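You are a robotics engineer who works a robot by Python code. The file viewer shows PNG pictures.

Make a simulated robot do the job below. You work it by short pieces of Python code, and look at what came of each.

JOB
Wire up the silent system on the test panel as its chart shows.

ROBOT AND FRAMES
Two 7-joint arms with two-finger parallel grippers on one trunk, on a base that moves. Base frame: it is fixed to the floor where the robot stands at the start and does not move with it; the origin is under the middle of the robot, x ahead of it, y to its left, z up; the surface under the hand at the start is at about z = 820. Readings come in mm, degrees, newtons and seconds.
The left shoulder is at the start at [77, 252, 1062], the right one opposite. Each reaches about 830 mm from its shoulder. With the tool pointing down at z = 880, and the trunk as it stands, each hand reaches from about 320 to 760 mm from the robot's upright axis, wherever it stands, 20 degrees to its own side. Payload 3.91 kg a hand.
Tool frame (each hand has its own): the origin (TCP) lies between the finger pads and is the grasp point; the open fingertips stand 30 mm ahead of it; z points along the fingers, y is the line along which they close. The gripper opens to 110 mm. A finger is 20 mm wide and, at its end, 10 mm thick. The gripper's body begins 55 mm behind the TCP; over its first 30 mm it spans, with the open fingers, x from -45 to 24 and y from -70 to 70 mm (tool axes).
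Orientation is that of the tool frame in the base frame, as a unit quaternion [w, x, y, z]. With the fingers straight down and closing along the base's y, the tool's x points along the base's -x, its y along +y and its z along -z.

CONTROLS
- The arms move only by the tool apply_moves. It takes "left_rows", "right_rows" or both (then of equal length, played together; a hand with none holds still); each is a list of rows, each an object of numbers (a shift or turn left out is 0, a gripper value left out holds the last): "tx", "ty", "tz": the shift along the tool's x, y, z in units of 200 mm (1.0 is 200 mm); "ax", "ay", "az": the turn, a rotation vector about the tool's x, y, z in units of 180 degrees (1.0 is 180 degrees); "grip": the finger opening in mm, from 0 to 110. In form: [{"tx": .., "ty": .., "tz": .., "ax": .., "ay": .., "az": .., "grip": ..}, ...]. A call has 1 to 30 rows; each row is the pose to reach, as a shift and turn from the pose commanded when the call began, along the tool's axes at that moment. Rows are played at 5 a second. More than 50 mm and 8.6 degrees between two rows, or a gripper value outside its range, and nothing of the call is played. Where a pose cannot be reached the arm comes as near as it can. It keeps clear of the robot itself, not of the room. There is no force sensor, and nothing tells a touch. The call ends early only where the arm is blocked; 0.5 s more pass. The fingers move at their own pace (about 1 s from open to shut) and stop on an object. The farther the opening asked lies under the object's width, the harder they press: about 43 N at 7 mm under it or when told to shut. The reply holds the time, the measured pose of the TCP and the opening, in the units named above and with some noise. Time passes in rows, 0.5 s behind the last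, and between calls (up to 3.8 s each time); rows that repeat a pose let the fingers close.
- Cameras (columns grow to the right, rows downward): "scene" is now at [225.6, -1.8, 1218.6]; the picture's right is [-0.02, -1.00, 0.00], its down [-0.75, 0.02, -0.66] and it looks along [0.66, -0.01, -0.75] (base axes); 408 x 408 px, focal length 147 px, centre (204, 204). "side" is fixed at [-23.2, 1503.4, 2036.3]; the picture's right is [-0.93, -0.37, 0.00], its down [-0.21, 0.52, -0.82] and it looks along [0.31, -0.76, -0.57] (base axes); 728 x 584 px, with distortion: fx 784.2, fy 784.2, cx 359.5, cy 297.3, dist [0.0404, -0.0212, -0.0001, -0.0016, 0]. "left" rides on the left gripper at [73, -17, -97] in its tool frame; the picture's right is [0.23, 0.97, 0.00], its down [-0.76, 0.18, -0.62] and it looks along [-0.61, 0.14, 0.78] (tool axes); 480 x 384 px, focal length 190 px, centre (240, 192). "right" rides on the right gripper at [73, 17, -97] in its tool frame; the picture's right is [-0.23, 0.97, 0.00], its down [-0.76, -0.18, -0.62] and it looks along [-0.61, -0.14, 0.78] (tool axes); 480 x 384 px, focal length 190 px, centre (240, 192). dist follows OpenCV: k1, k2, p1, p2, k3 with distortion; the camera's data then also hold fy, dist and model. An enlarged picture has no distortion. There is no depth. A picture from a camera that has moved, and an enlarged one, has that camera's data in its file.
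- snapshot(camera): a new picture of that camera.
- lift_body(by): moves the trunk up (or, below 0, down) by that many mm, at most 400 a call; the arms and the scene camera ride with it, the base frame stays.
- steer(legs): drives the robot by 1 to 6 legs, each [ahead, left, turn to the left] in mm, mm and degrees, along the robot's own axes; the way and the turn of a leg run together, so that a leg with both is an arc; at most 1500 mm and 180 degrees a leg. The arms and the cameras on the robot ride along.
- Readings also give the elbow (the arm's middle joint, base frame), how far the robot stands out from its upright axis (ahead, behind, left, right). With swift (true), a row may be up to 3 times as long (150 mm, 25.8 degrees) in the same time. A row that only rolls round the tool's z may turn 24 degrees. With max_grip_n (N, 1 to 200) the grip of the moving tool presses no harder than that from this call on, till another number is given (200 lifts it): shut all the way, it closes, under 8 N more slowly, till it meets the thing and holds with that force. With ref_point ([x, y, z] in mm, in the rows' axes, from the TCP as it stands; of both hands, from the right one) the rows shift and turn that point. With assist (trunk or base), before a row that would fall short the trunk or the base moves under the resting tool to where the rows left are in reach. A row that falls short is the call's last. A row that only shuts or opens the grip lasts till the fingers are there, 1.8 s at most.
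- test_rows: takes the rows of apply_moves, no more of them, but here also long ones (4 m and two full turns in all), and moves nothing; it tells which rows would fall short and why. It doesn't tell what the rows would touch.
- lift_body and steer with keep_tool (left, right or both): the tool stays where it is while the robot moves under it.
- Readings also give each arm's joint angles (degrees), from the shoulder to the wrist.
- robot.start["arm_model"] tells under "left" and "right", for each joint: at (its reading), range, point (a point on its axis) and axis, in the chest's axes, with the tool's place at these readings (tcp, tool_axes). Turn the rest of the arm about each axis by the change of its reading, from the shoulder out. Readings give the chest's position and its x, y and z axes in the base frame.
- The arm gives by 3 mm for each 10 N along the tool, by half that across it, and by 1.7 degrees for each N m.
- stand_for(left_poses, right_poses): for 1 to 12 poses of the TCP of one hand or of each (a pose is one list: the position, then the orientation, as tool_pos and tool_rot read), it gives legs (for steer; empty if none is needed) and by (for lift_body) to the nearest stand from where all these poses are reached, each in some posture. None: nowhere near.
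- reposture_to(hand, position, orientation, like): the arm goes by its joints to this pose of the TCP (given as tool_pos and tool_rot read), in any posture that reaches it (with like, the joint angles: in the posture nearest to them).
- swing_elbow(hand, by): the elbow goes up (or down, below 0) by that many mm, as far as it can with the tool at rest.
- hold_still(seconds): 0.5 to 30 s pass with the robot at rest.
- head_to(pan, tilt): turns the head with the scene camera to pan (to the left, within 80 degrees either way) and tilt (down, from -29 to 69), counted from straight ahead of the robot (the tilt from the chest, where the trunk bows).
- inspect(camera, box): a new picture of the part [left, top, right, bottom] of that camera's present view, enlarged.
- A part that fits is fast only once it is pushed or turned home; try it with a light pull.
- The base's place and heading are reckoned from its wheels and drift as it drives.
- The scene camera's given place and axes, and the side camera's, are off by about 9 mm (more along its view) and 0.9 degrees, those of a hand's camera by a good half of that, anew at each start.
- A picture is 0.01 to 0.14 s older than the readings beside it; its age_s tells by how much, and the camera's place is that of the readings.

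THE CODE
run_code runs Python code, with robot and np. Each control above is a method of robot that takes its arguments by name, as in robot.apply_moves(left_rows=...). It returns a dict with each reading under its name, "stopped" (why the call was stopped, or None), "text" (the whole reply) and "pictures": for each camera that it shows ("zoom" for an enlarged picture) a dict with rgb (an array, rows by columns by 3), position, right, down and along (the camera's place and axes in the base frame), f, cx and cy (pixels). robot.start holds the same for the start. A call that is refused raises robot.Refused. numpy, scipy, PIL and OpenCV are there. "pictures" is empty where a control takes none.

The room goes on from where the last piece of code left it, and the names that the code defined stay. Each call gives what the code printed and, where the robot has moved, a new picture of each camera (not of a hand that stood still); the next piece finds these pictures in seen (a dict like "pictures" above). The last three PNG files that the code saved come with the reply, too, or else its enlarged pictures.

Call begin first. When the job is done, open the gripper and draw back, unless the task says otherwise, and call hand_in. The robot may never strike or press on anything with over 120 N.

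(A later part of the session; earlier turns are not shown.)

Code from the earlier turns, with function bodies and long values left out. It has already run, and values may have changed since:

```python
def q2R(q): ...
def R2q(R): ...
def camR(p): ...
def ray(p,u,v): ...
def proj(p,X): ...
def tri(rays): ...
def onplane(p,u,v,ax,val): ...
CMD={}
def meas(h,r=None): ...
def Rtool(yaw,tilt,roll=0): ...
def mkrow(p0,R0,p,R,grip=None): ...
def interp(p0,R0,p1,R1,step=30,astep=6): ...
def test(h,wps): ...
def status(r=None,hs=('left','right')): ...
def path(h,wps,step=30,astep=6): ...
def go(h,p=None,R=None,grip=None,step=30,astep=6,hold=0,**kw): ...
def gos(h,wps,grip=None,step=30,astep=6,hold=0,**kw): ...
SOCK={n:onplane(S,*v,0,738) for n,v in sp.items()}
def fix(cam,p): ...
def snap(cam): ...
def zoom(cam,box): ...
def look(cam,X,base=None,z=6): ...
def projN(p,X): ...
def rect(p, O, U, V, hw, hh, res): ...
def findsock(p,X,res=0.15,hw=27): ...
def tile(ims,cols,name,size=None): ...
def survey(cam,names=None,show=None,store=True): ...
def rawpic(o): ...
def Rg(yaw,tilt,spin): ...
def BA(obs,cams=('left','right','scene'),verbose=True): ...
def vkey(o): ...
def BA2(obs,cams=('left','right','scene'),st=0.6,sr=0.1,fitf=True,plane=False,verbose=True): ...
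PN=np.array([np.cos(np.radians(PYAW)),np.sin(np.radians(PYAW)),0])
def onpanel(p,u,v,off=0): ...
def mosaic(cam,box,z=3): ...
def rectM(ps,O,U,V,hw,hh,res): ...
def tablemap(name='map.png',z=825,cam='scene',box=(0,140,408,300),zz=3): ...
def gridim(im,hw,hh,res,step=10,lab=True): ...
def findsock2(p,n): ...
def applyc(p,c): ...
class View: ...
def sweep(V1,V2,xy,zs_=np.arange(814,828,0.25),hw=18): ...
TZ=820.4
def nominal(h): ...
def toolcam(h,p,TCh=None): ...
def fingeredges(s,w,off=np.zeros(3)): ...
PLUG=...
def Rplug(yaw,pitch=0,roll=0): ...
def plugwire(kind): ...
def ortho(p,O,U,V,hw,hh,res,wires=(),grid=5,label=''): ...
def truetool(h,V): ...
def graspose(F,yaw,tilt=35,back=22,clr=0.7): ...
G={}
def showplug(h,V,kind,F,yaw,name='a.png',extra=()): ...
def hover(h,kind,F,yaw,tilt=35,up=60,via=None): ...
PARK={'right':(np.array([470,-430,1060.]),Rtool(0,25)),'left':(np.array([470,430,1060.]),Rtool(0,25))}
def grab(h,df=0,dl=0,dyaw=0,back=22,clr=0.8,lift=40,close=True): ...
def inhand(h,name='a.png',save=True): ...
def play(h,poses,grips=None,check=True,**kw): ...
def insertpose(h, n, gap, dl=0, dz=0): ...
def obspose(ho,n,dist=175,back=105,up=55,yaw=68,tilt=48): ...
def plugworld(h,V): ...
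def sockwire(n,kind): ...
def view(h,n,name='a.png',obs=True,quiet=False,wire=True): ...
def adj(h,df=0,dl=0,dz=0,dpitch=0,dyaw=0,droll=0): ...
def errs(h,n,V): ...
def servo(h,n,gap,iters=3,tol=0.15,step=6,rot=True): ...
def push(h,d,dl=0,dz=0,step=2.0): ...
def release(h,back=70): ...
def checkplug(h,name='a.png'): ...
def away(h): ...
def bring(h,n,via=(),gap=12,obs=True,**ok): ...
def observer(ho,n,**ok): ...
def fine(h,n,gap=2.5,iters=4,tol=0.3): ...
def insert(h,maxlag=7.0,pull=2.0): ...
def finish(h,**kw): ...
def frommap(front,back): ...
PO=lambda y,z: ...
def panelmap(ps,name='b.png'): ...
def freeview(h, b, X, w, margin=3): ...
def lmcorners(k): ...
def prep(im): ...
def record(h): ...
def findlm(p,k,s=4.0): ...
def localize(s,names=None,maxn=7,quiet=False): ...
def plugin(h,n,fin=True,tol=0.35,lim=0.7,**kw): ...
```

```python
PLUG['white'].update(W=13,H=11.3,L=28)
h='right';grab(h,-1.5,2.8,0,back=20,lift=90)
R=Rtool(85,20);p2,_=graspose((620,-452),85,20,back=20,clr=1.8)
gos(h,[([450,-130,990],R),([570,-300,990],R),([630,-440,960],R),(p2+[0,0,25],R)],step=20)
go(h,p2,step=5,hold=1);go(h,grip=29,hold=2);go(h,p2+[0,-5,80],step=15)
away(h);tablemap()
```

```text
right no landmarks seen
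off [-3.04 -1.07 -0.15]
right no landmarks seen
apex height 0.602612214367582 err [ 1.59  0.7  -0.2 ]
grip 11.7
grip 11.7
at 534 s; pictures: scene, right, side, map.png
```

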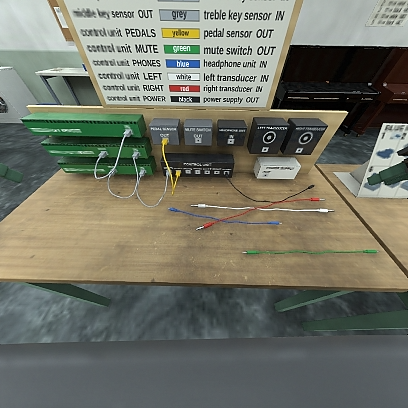

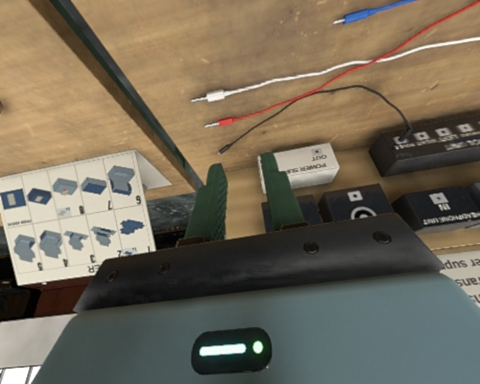

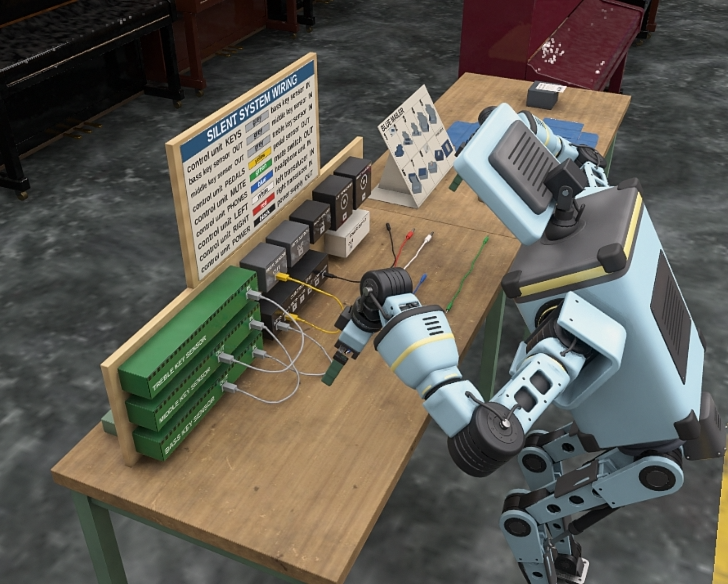

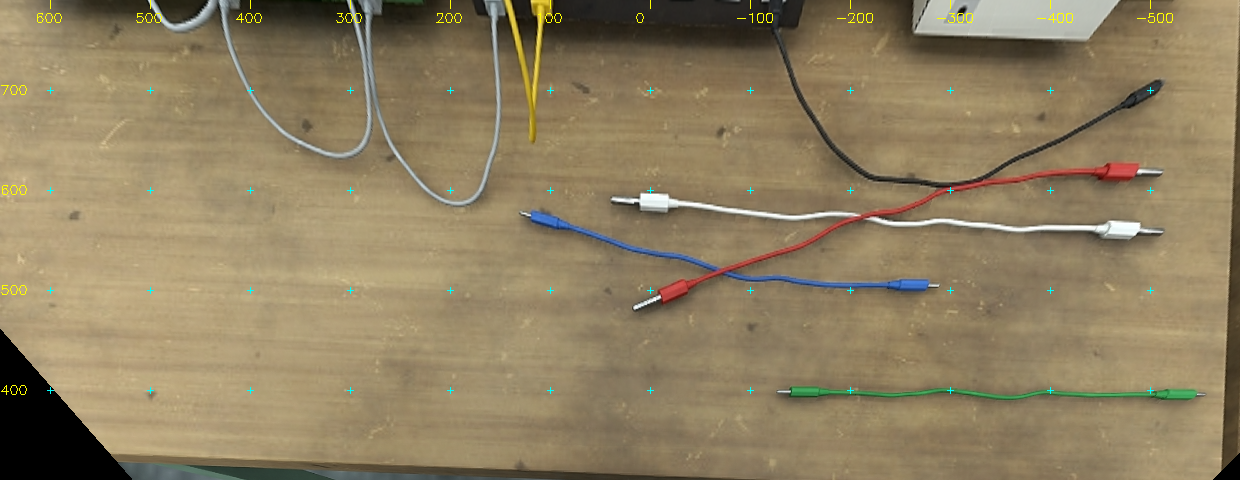

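```python
hover('right','red',*frommap((661,297),(686,286)),via=[([480,-200,1000],Rtool(60,35))])
```

```text
right loc ['t_bIN', 't_bOUT', 's525_bIN'] dR [ 0.15 -0.04 -0.03] dt [-0.71  1.19  0.75] max res 0.1
true-cmd [-1.56  0.7  -0.59] [-0.02  0.02  0.04]
right pos [501.5 -29.3 909.9] err [ 0.04  0.94 -1.51] rot err [-0.11  0.08  0.07] grip 28.4 q [100, 25, -62, 92, 98, -86, -51] elb [369, -368, 981]
t 538.8 base [2.5, -2.4, -0.0] chest [55.8, 0.8, 1093.8] stopped None
at 539 s; pictures: scene, right, side, a.png
```

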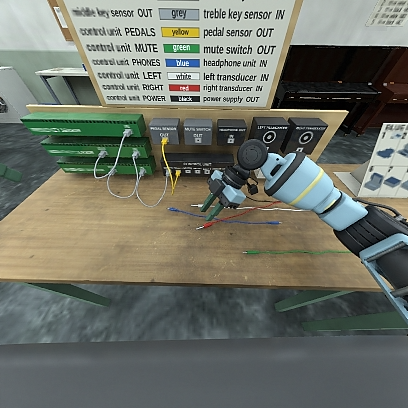

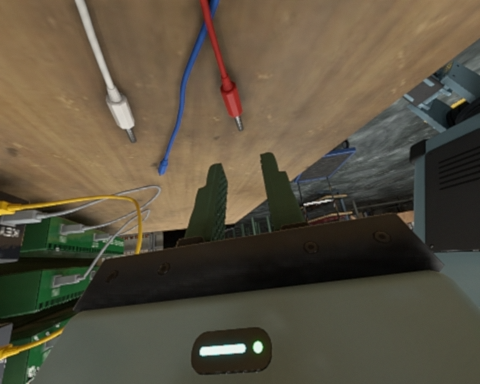

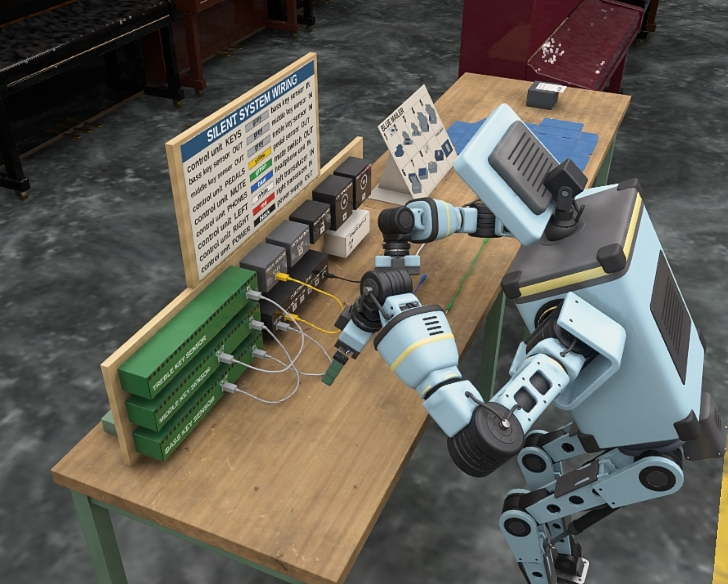

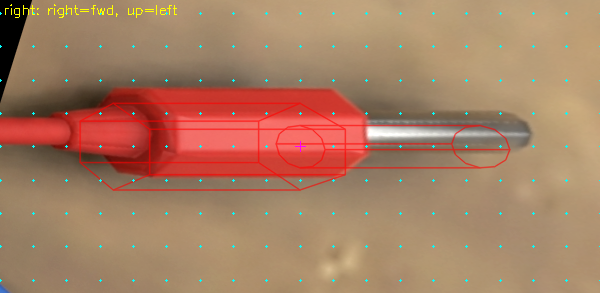

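```python
grab('right',3.7,2.0,0,lift=70)
bring('right','RIGHT',via=[([580,-40,970],Rtool(85,35)),([655,-40,960],Rtool(65,35)),([650,-65,925],Rtool(20,35))],dist=150,back=115,up=185,yaw=72,tilt=35)
view('right','RIGHT');status()
```

```text
right no landmarks seen
off [-1.39  0.09 -0.65]
right no landmarks seen
apex height 0.974527545897331 err [ 1.01 -2.53  0.19]
grip 11.6
grip 11.6
  servo 6 tip [-18.51  -0.11  -0.19] ang [-0.07  0.07  0.14]
  servo 7 tip [-11.9    0.19  -0.03] ang [-0.1   0.13  0.12]
right loc ['LEFT', 't_PHONES', 't_MUTE', 't_PEDALS', 't_psu', 'ps-337', 'ps-377'] dR [-0.04  0.01  0.05] dt [-0.43  0.26  0.13] max res 0.04
model: tip depth -11.90 left 0.19 up -0.03 | yaw -0.10 pitch(up) 0.13 roll 0.12 | body gap 38.90
left loc ['t_pedal', 'mute', 'mute-24', 't_KEYS', 't_PEDALS', 'cu12', 'head24'] dR [-0.1   0.03 -0.05] dt [-1.34 -0.4  -1.4 ] max res 0.07
left pos [ 631.3   82.5 1055.8] err [-1.92 -0.72  0.6 ] rot err [-0.02  0.11  0.22] grip 110.1 q [129, 29, -81, 76, 108, -72, -24] elb [376, 387, 1130]
right pos [669.4 -69.  894.1] err [-0.49 -0.71 -1.96] rot err [ 0.27 -0.24 -0.11] grip 11.6 q [105, 16, -72, 82, 41, -84, 63] elb [391, -316, 1001]
t 556.4 base [2.5, -2.4, -0.0] chest [56.2, -0.3, 1095.6] stopped None
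at 556 s; pictures: scene, right, left, side, a.png
```

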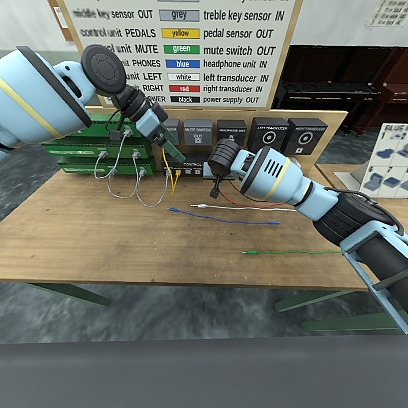

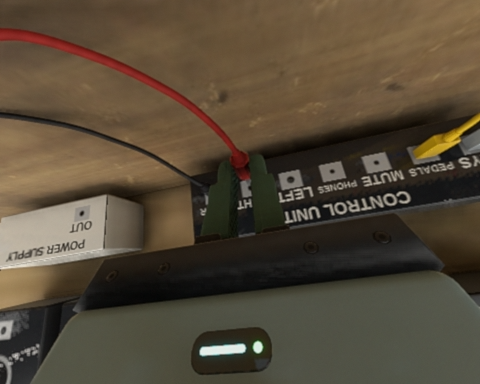

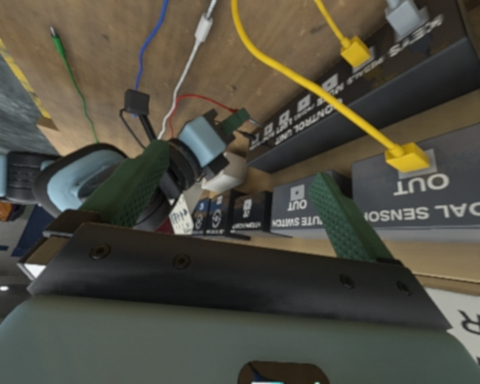

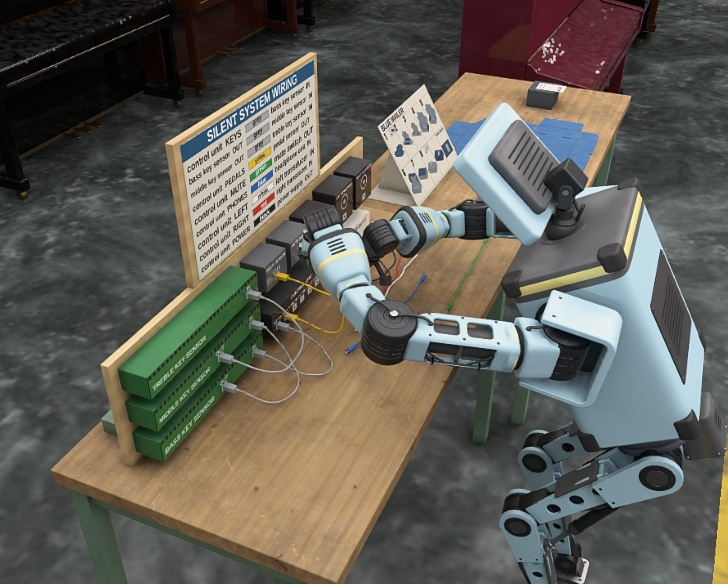

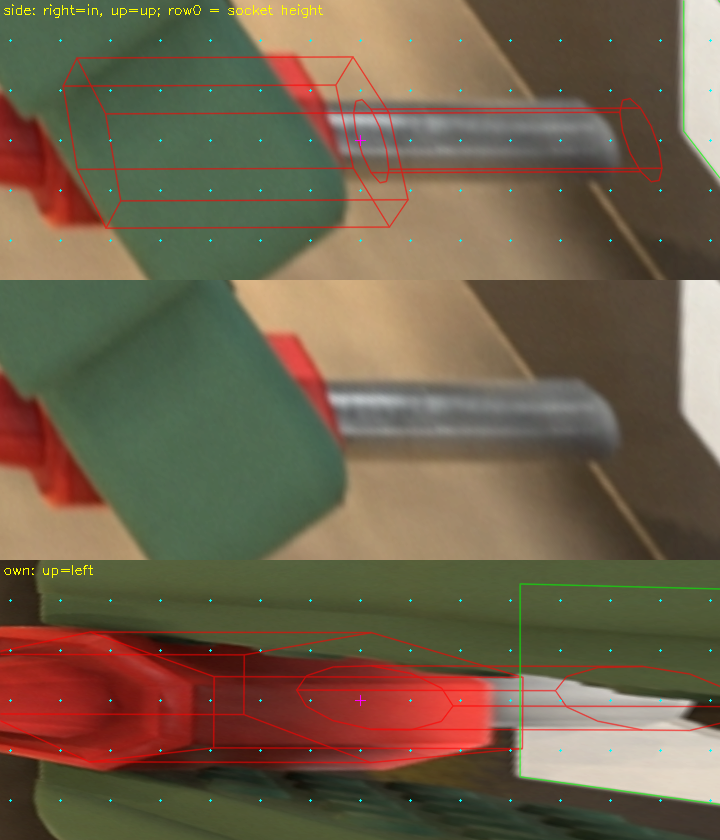

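```python
PLUG['white'].update(tl=28,W=13.4,H=11.6)
adj('right',-4.8,-0.1,0);plugin('right','RIGHT',fin=False)
```

```text
fine 7 tip [-15.7    0.1   -0.04] ang [-0.1   0.13  0.12]
  fine 6 tip [-3.13  0.3  -0.42] ang [-0.11  0.11  0.07]
  fine 6 tip [-2.13 -0.6   0.34] ang [-0.15 -0.04  0.08]
  fine 6 tip [-2.84  0.43  0.63] ang [-0.13  0.02  0.09]
  fine 6 tip [-2.15 -0.09 -0.66] ang [-0.11  0.06  0.12]
  push +4.1: 6 tip [ 2.25 -0.23 -0.17] ang [-0.15  0.01  0.07] body gap 25.75 grip 11.6
  push +4.0: 5 tip [ 5.56 -0.56 -0.16] ang [-0.13  0.09  0.11] body gap 22.44 grip 11.6
  push +4.0: 4 tip [ 9.5  -0.33 -0.23] ang [-0.23  0.02  0.05] body gap 18.50 grip 11.6
  push +4.0: 4 tip [12.97 -0.43 -0.17] ang [ 0.04 -0.26 -0.08] body gap 15.03 grip 11.6
  push +4.0: 4 tip [16.61 -0.41 -0.18] ang [-0.02 -0.35 -0.14] body gap 11.39 grip 11.6
  push +4.0: 4 tip [18.63 -0.31 -0.28] ang [-0.1  -0.59 -0.23] body gap 9.37 grip 11.6
  push +3.6: 4 tip [22.97 -0.36 -0.36] ang [ 0.05 -0.63 -0.15] body gap 5.03 grip 11.6
  push +4.0: 4 tip [26.4  -0.32 -0.37] ang [ 0.09 -0.49 -0.16] body gap 1.60 grip 11.6
  push +2.0: 4 tip [28.26 -0.34 -0.46] ang [ 0.11 -0.57 -0.16] body gap -0.26 grip 11.6
  push +2.0: 4 tip [29.28 -0.27 -0.47] ang [ 0.1  -0.65 -0.15] body gap -1.28 grip 11.6
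  push +2.0: 4 tip [29.23 -0.29 -0.5 ] ang [ 0.1  -0.75 -0.17] body gap -1.23 grip 11.6
  push +0.6: 4 tip [29.28 -0.28 -0.55] ang [ 0.08 -0.83 -0.2 ] body gap -1.28 grip 11.6
lag 6.96 body gap -1.28
  push -9.0: 4 tip [29.37 -0.22 -0.3 ] ang [ 0.15  0.27 -0.04] body gap -1.37 grip 11.6
moved under pull 0.08
  push +2.7: 4 tip [29.24 -0.3  -0.36] ang [ 0.18  0.03 -0.04] body gap -1.24 grip 11.6
holds True
model: tip depth 29.24 left -0.30 up -0.36 | yaw 0.18 pitch(up) 0.03 roll -0.04 | body gap -1.24
at 575 s; pictures: scene, right, side, a.png
```

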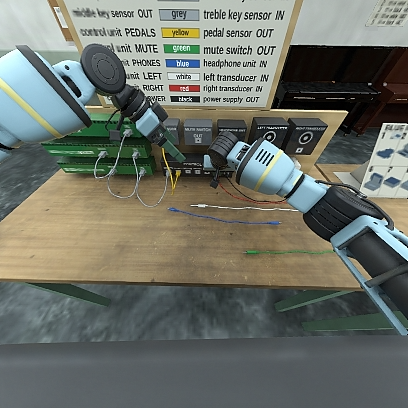

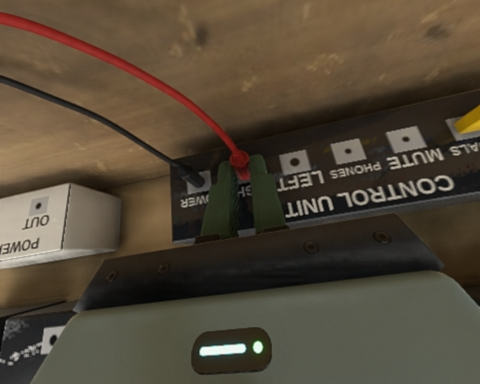

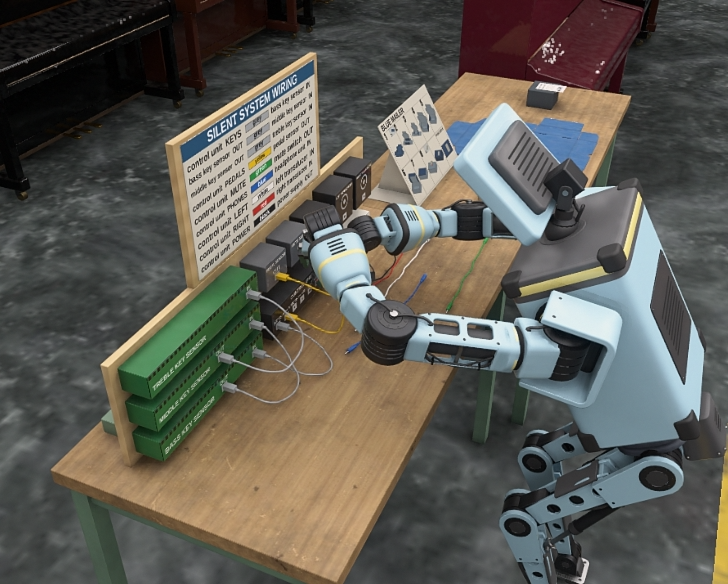

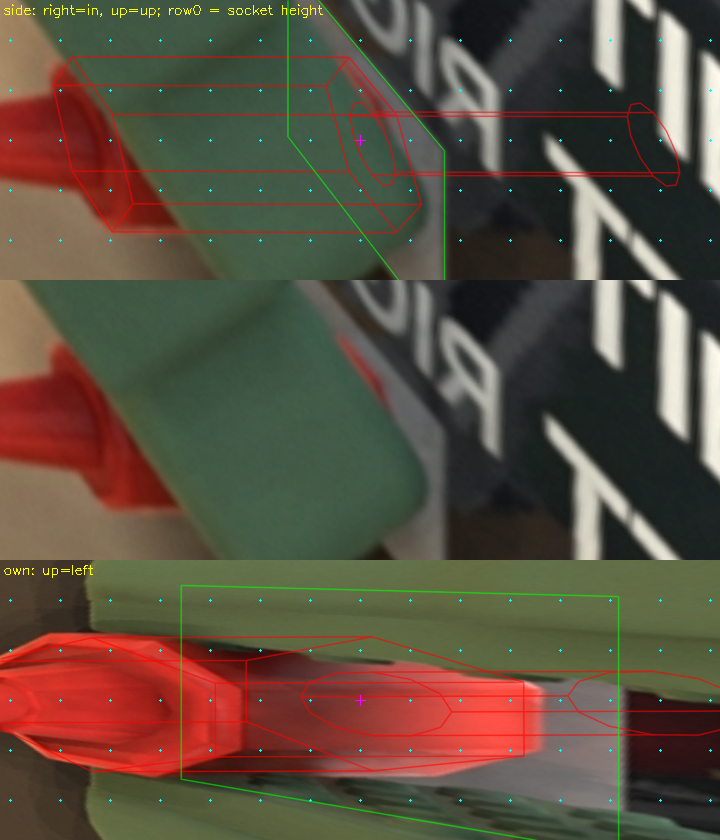

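```python
finish('right')
```

```text
at 585 s; pictures: scene, right, left, side, a.png, map.png
```

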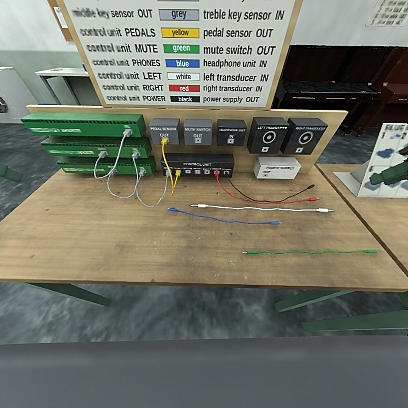

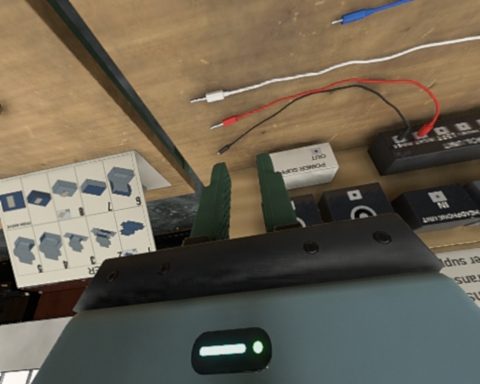

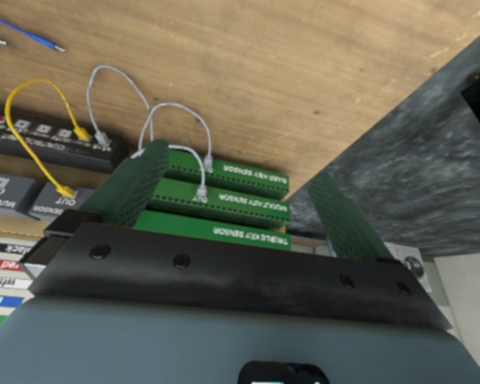

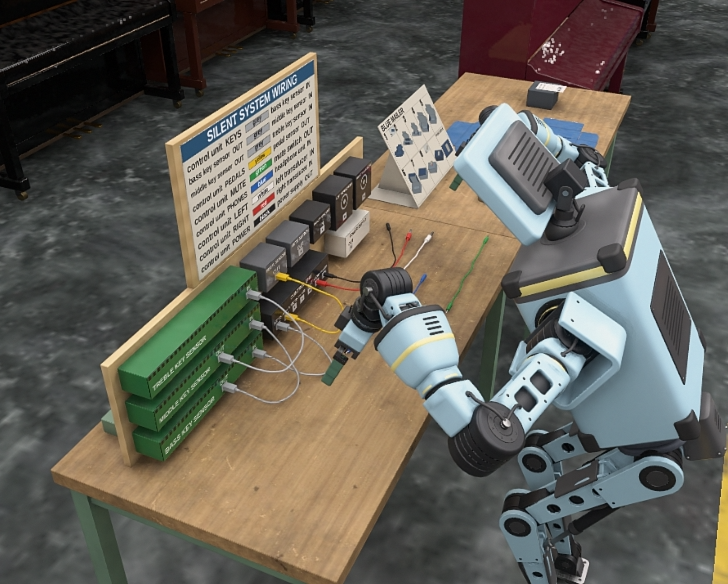

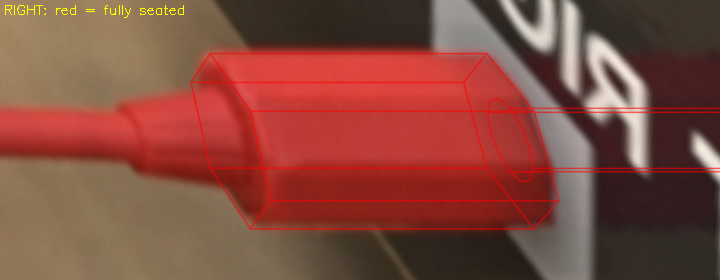

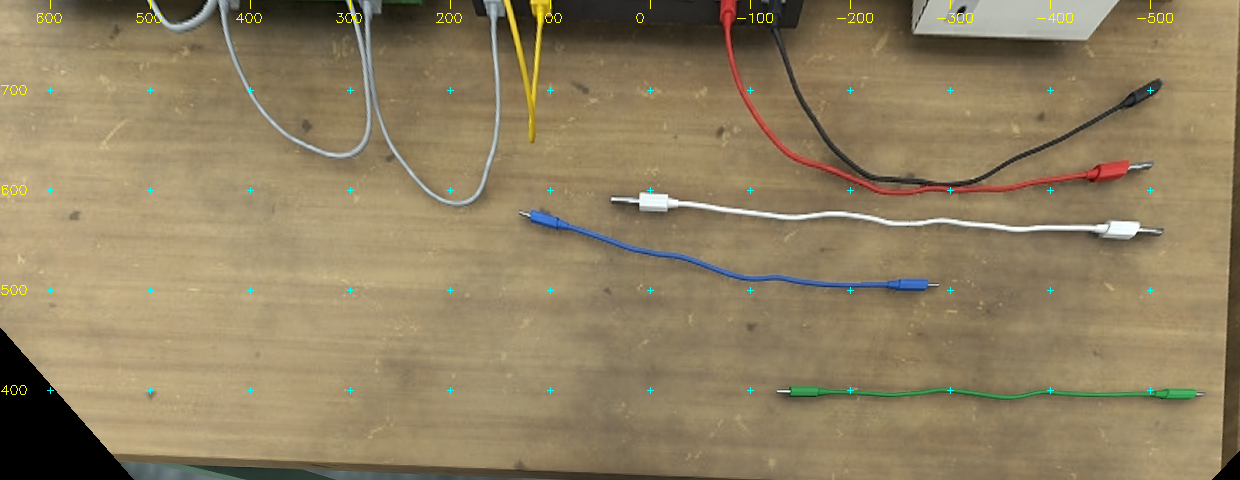

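```python
_grab=grab
def grab(h,df=0,dl=0,dyaw=0,back=23,clr=0.8,lift=40):
    _grab(h,df,dl,dyaw,back,clr,lift)
    g=G[h];p,R=graspose(g['F'],g['yaw'],g['tilt'],back,clr)
    g['Fin']=R.T@(np.array([*g['F'],TZ+PLUG[g['kind']]['H']/2])-p)
hover('right','white',(588,10),87,via=[([520,-200,1000],Rtool(50,35))])
```

```text
right loc ['t_LEFT', 'cu12', 'PHONES', 'cu55', 'MUTE', 't_PEDALS', 't_KEYS'] dR [0.11 0.01 0.  ] dt [0.07 2.46 0.02] max res 0.08
true-cmd [-1.36  2.24 -0.26] [ 0.03  0.08 -0.16]
right pos [585.6 -11.4 912. ] err [-1.3  -0.41  0.59] rot err [ 0.    0.18 -0.  ] grip 29.6 q [102, 20, -64, 81, 88, -76, -33] elb [383, -342, 992]
t 589.2 base [2.5, -2.4, -0.0] chest [55.7, -0.1, 1093.1] stopped None
at 589 s; pictures: scene, right, side, a.png
```

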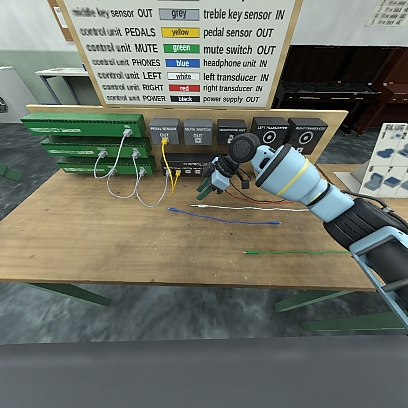

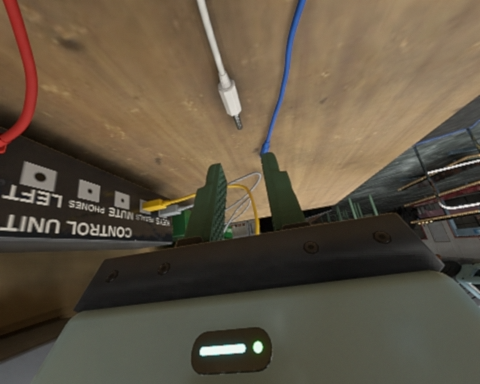

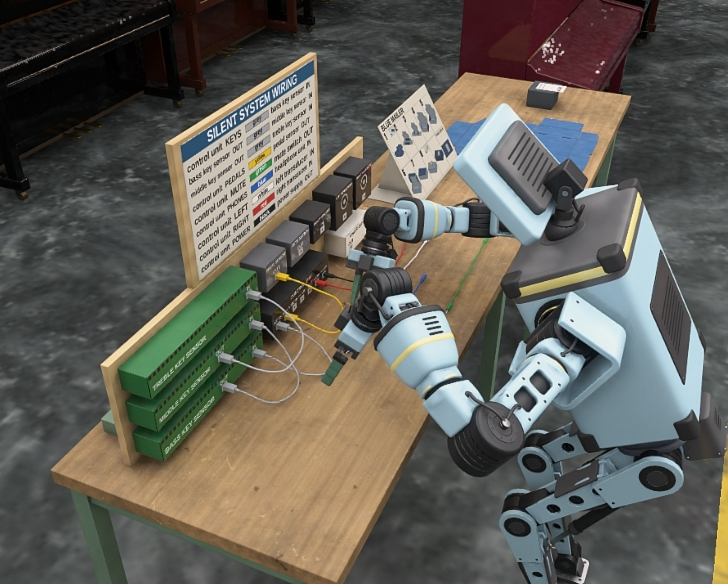

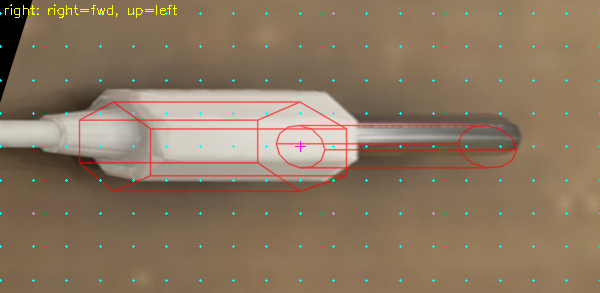

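```python
grab('right',2.0,1.4,-0.7,lift=50)
bring('right','LEFT',via=[([620,-25,910],Rtool(40,35))],dist=130,back=120,up=205,yaw=72,tilt=33)
view('right','LEFT');status()
```

```text
right loc ['LEFT'] dR [-0.02  0.05  0.1 ] dt [-1.05  1.94 -0.9 ] max res 0.03
off [-1.04  1.18  0.36]
right loc ['LEFT'] dR [ 0.04 -0.05  0.09] dt [-0.67  1.78  1.27] max res 0.03
apex height 0.7966734368711741 err [-0.48 -0.37 -0.  ]
grip 11.8
grip 11.8
  servo 6 tip [-18.74   1.03   0.3 ] ang [0.15 0.23 0.14]
  servo 5 tip [-11.77  -0.19   0.34] ang [-0.35 -0.24  0.1 ]
right loc ['t_MUTE', 't_POWER', 't_PEDALS', 't_KEYS', 't_psu'] dR [ 0.08  0.04 -0.07] dt [-0.27 -1.19 -0.87] max res 0.05
model: tip depth -11.77 left -0.19 up 0.34 | yaw -0.35 pitch(up) -0.24 roll 0.10 | body gap 39.76
left loc ['pedal24', 't_mute', 't_KEYS', 't_PEDALS', 'cu12', 'MUTE', 'head24'] dR [-0.05  0.09  0.01] dt [-0.37 -0.85 -0.77] max res 0.02
left pos [ 626.4  104.8 1074.7] err [-2.7  -0.56 -0.5 ] rot err [-0.23  0.15  0.11] grip 110.1 q [131, 30, -80, 75, 110, -76, -26] elb [368, 395, 1140]
right pos [672.8 -27.4 896.4] err [ 0.2  -0.08  0.94] rot err [ 0.24 -0.04 -0.14] grip 11.9 q [104, 9, -70, 76, 39, -86, 62] elb [397, -273, 998]
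t 604.5 base [2.5, -2.4, -0.0] chest [56.2, -0.9, 1095.4] stopped None
at 605 s; pictures: scene, right, left, side, a.png
```

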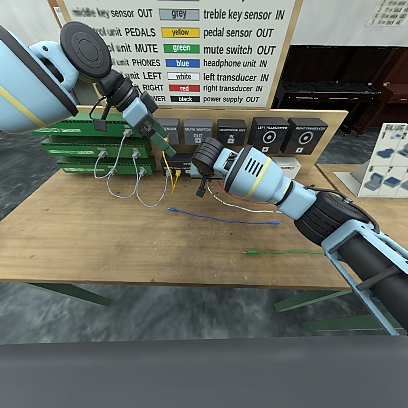

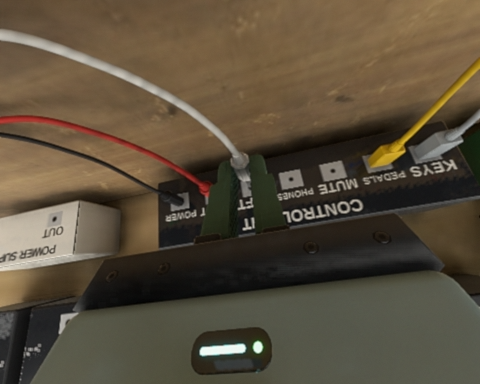

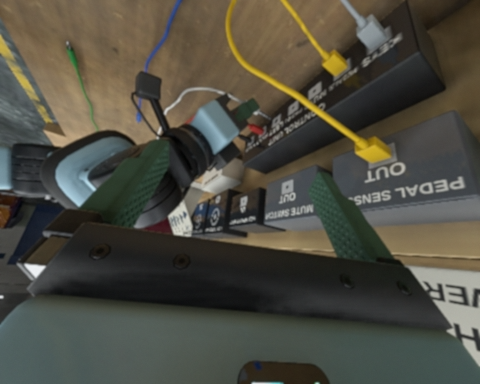

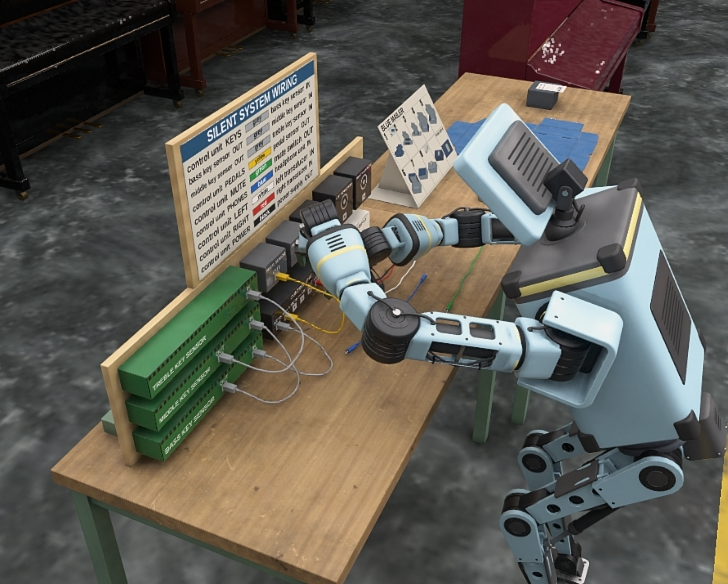

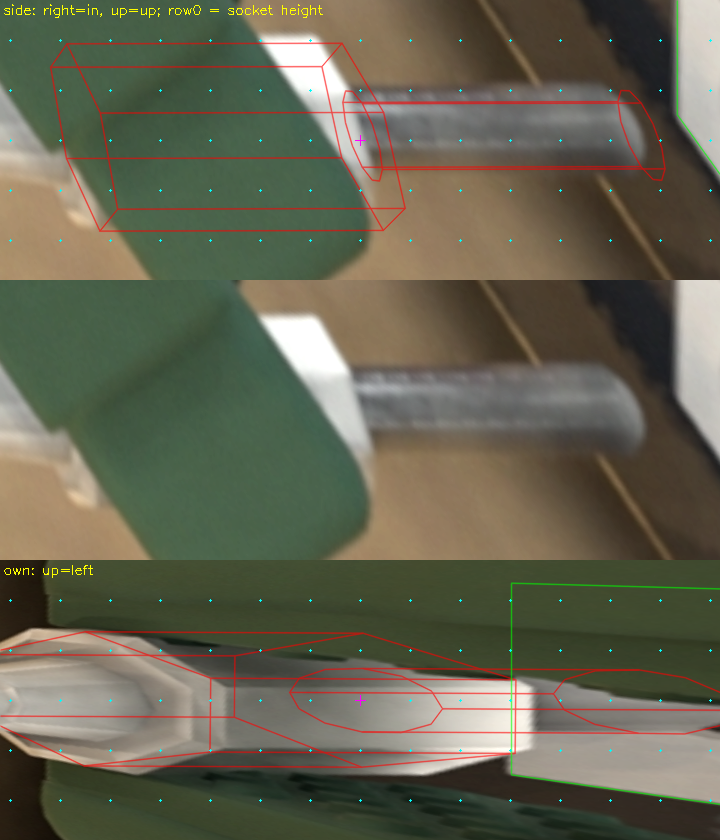

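```python
adj('right',-1.8,0.05,0.85);plugin('right','LEFT')
```

```text
fine 5 tip [-13.56  -0.13   1.19] ang [-0.35 -0.24  0.1 ]
  fine 6 tip [-2.95 -0.54 -1.  ] ang [-0.32 -0.27  0.08]
  fine 6 tip [-2.   -0.5   0.17] ang [-0.36 -0.36  0.09]
  fine 6 tip [-2.27  0.58  0.74] ang [-0.36 -0.27  0.11]
  fine 6 tip [-3.07 -0.12 -0.84] ang [-0.37 -0.28  0.08]
not lined up
model: tip depth -3.07 left -0.12 up -0.84 | yaw -0.37 pitch(up) -0.28 roll 0.08 | body gap 31.07
at 610 s; pictures: scene, right, side, a.png
```

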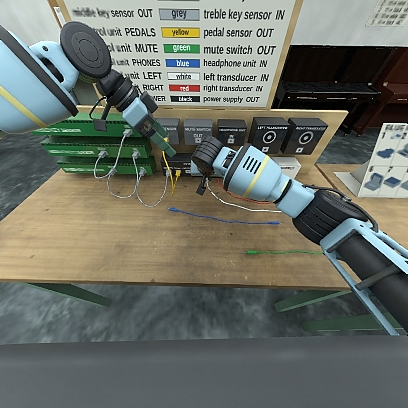

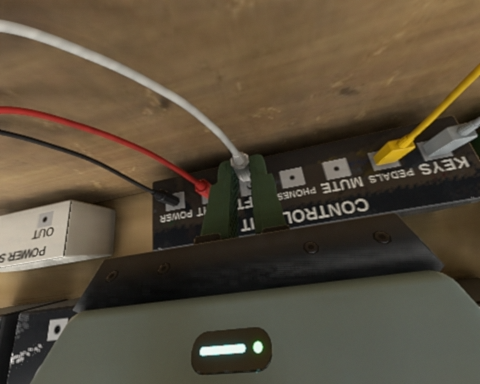

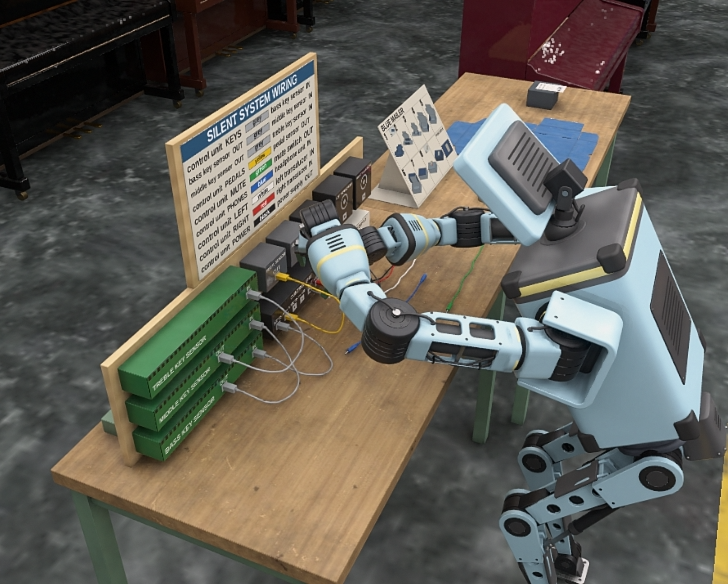

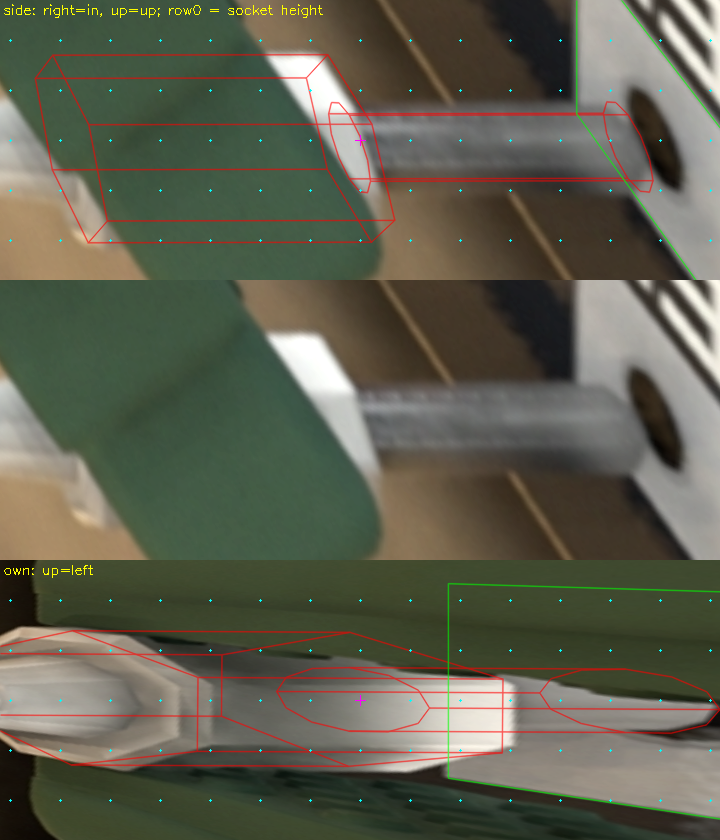

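```python
def fine(h,n,gap=2.5,iters=7,tol=0.35):
    g=G[h];g['n']=n
    for it in range(iters+1):
        V=View(h,maxn=5,quiet=True);g['V']=V;e,ang,tip,Rp=errs(h,n,V)
        print('  fine',len(V.used),'tip',e,'ang',ang)
        if it==iters or (it>0 and abs(e[0]+gap)<1.0 and np.abs(e[1:]).max()<tol+0.04*it): break
        d=(SOCK[n]-PN*gap-tip);dn=(d@PN)*PN;p=CMD[h][0]+dn*(1 if abs(e[0]+gap)>1.5 else 0.5)+(d-dn)*0.55
        gos(h,[(p-PN*7,None),(p,None)],step=3.5,hold=1)
    return e
plugin('right','LEFT')
```

```text
fine 6 tip [-3.07 -0.12 -0.84] ang [-0.37 -0.28  0.08]
  fine 6 tip [-2.25 -0.01 -0.32] ang [-0.34 -0.26  0.1 ]
  push +4.3: 6 tip [ 1.8  -0.26 -0.44] ang [-0.41 -0.25  0.07] body gap 26.20 grip 11.8
  push +4.0: 5 tip [ 5.28 -0.28 -0.48] ang [-0.36 -0.28  0.11] body gap 22.72 grip 11.8
  push +4.0: 5 tip [ 9.3  -0.36 -0.31] ang [-0.39 -0.44  0.04] body gap 18.70 grip 11.8
  push +4.0: 5 tip [12.88 -0.35 -0.34] ang [-0.45 -0.53  0.06] body gap 15.12 grip 11.8
  push +4.0: 5 tip [16.54 -0.38 -0.34] ang [-0.39 -0.56  0.07] body gap 11.46 grip 11.8
  push +4.0: 5 tip [18.5  -0.35 -0.35] ang [-0.41 -0.76 -0.01] body gap 9.50 grip 11.8
  push +3.5: 5 tip [22.32 -0.33 -0.42] ang [-0.46 -0.82  0.03] body gap 5.68 grip 11.8
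  push +3.8: 5 tip [25.67 -0.33 -0.47] ang [-0.47 -0.82  0.01] body gap 2.33 grip 11.8
  push +2.0: 4 tip [27.45 -0.34 -0.46] ang [-0.51 -0.83 -0.04] body gap 0.55 grip 11.8
  push +2.0: 4 tip [29.28 -0.34 -0.46] ang [-0.43 -0.79 -0.02] body gap -1.28 grip 11.8
  push +2.0: 4 tip [29.23 -0.33 -0.55] ang [-0.45 -1.05 -0.06] body gap -1.23 grip 11.8
  push +0.9: 4 tip [29.26 -0.31 -0.55] ang [-0.5  -1.09 -0.1 ] body gap -1.26 grip 11.8
lag 6.98 body gap -1.26
  push -9.0: 4 tip [29.29 -0.32 -0.31] ang [-0.32 -0.09  0.16] body gap -1.29 grip 11.8
moved under pull 0.03
  push +2.7: 4 tip [29.25 -0.32 -0.33] ang [-0.32 -0.18  0.11] body gap -1.25 grip 11.8
holds True
at 632 s; pictures: scene, right, left, side, a.png, map.png
```

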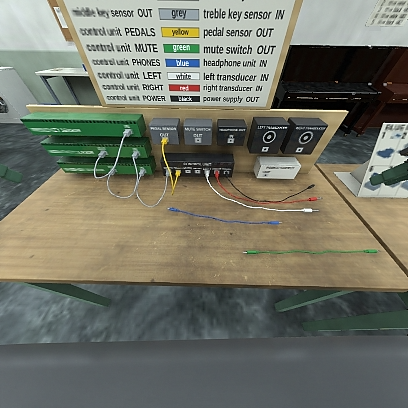

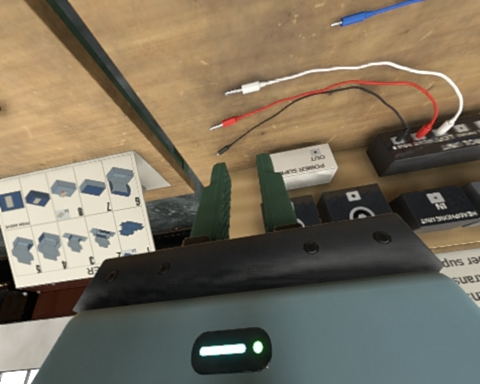

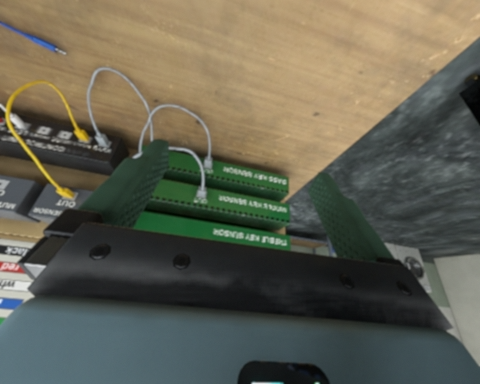

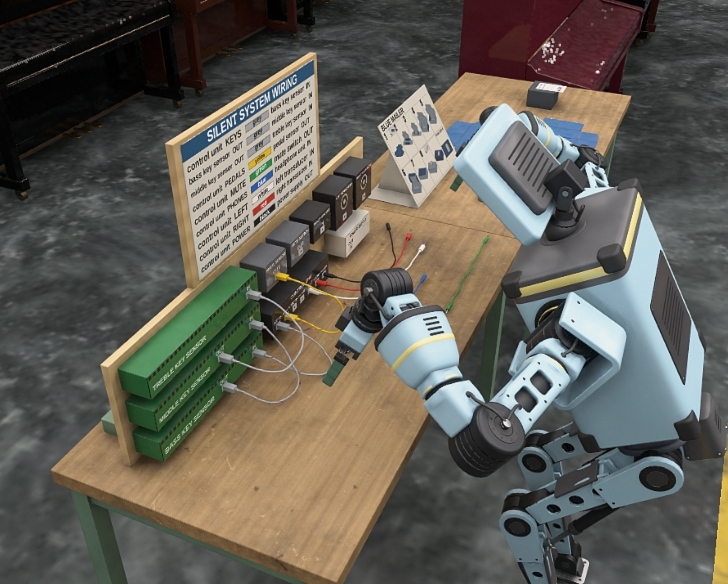

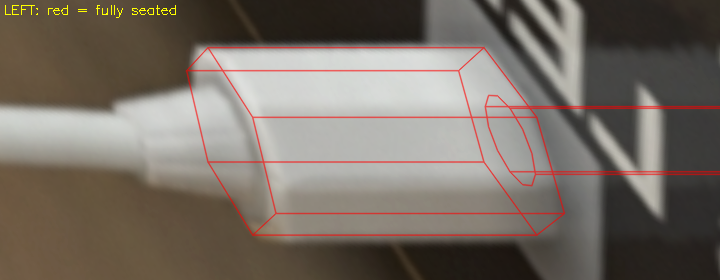

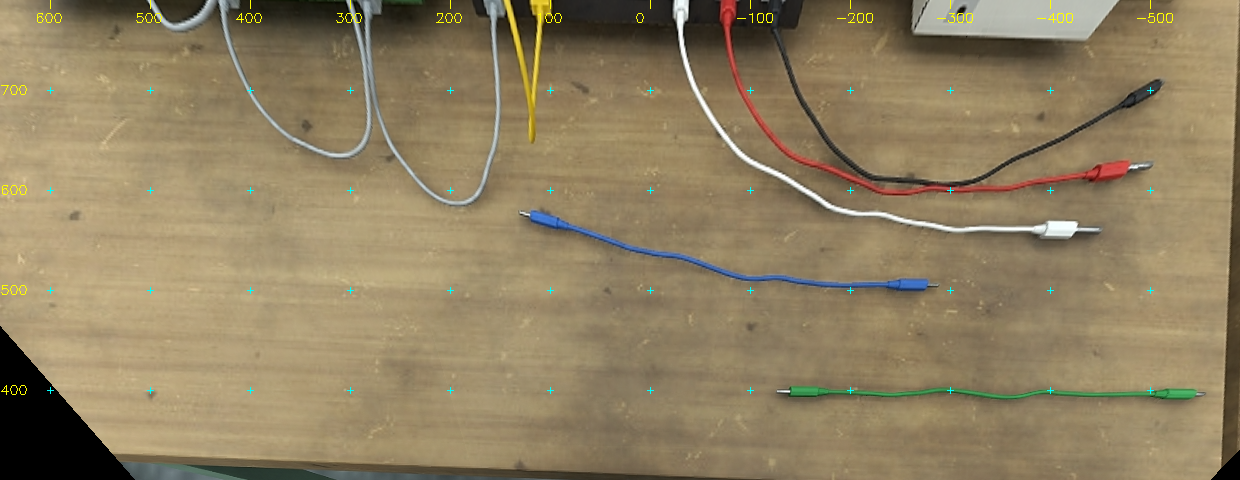

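```python
def rake(h,a,b,yaw=0,tilt=33,via=()):
    R=Rtool(yaw,tilt);p=np.array([a[0],a[1],TZ+0.4])-R@[10,0,30]
    gos(h,list(via)+[(p+[-10,0,70],R)],grip=0,hold=1)
    go(h,p+[0,0,14],step=12,hold=1)
    V=View(h,quiet=True);pt,Rt=truetool(h,V);off=pt-CMD[h][0];print(len(V.used),off)
    go(h,p-off,step=4,hold=1);d=np.array([b[0]-a[0],b[1]-a[1],0.])
    go(h,CMD[h][0]+d,step=6);go(h,CMD[h][0]-d/np.linalg.norm(d)*8,step=6);go(h,CMD[h][0]+[0,0,60],step=15)
rake('right',(556,25),(465,25),via=[([500,-150,1000],Rtool(0,33))])
away('right');tablemap()
```

```text
1 [ 0.21  0.62 -0.19]
at 648 s; pictures: scene, right, side, map.png
```

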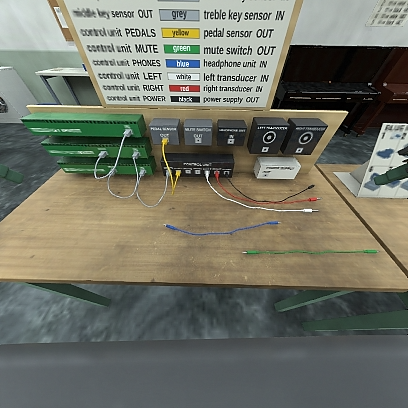

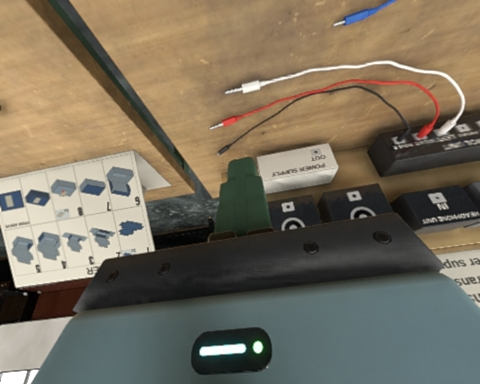

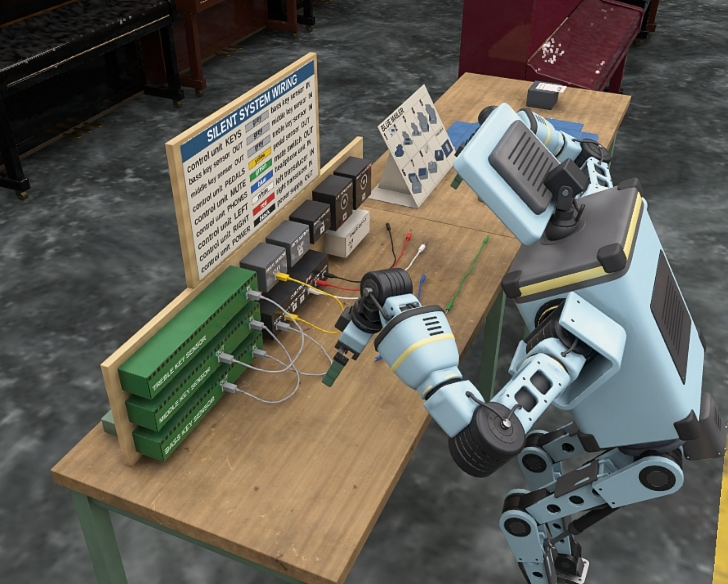

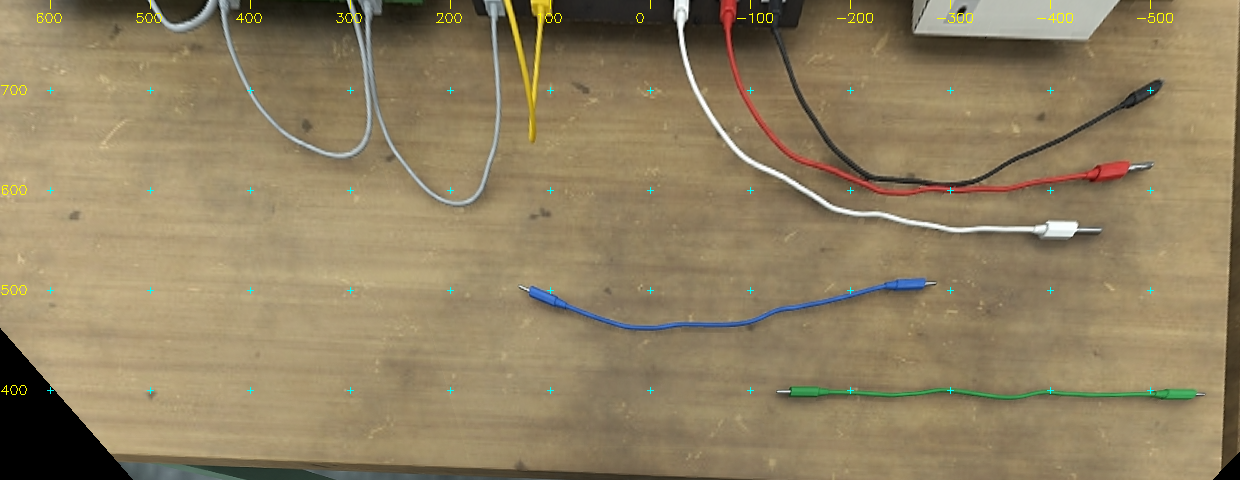

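```python
hover('right','blue',*frommap((531,291),(557,302)),via=[([470,-100,1000],Rtool(50,35))])
```

```text
right loc ['cu55', 'MUTE', 't_PEDALS', 't_KEYS', 't_bIN', 's480_bIN'] dR [ 0.06  0.02 -0.  ] dt [ 0.55  1.6  -0.39] max res 0.03
true-cmd [ 0.19  1.68 -0.16] [ 0.26  0.18 -0.11]
right pos [491.  100.1 910.6] err [ 0.19  0.45 -0.81] rot err [ 0.22  0.1  -0.03] grip 26.0 q [115, 14, -86, 102, 72, -61, 23] elb [403, -305, 1052]
t 652.8 base [2.5, -2.4, -0.0] chest [56.8, 0.4, 1095.7] stopped None
at 653 s; pictures: scene, right, side, a.png
```

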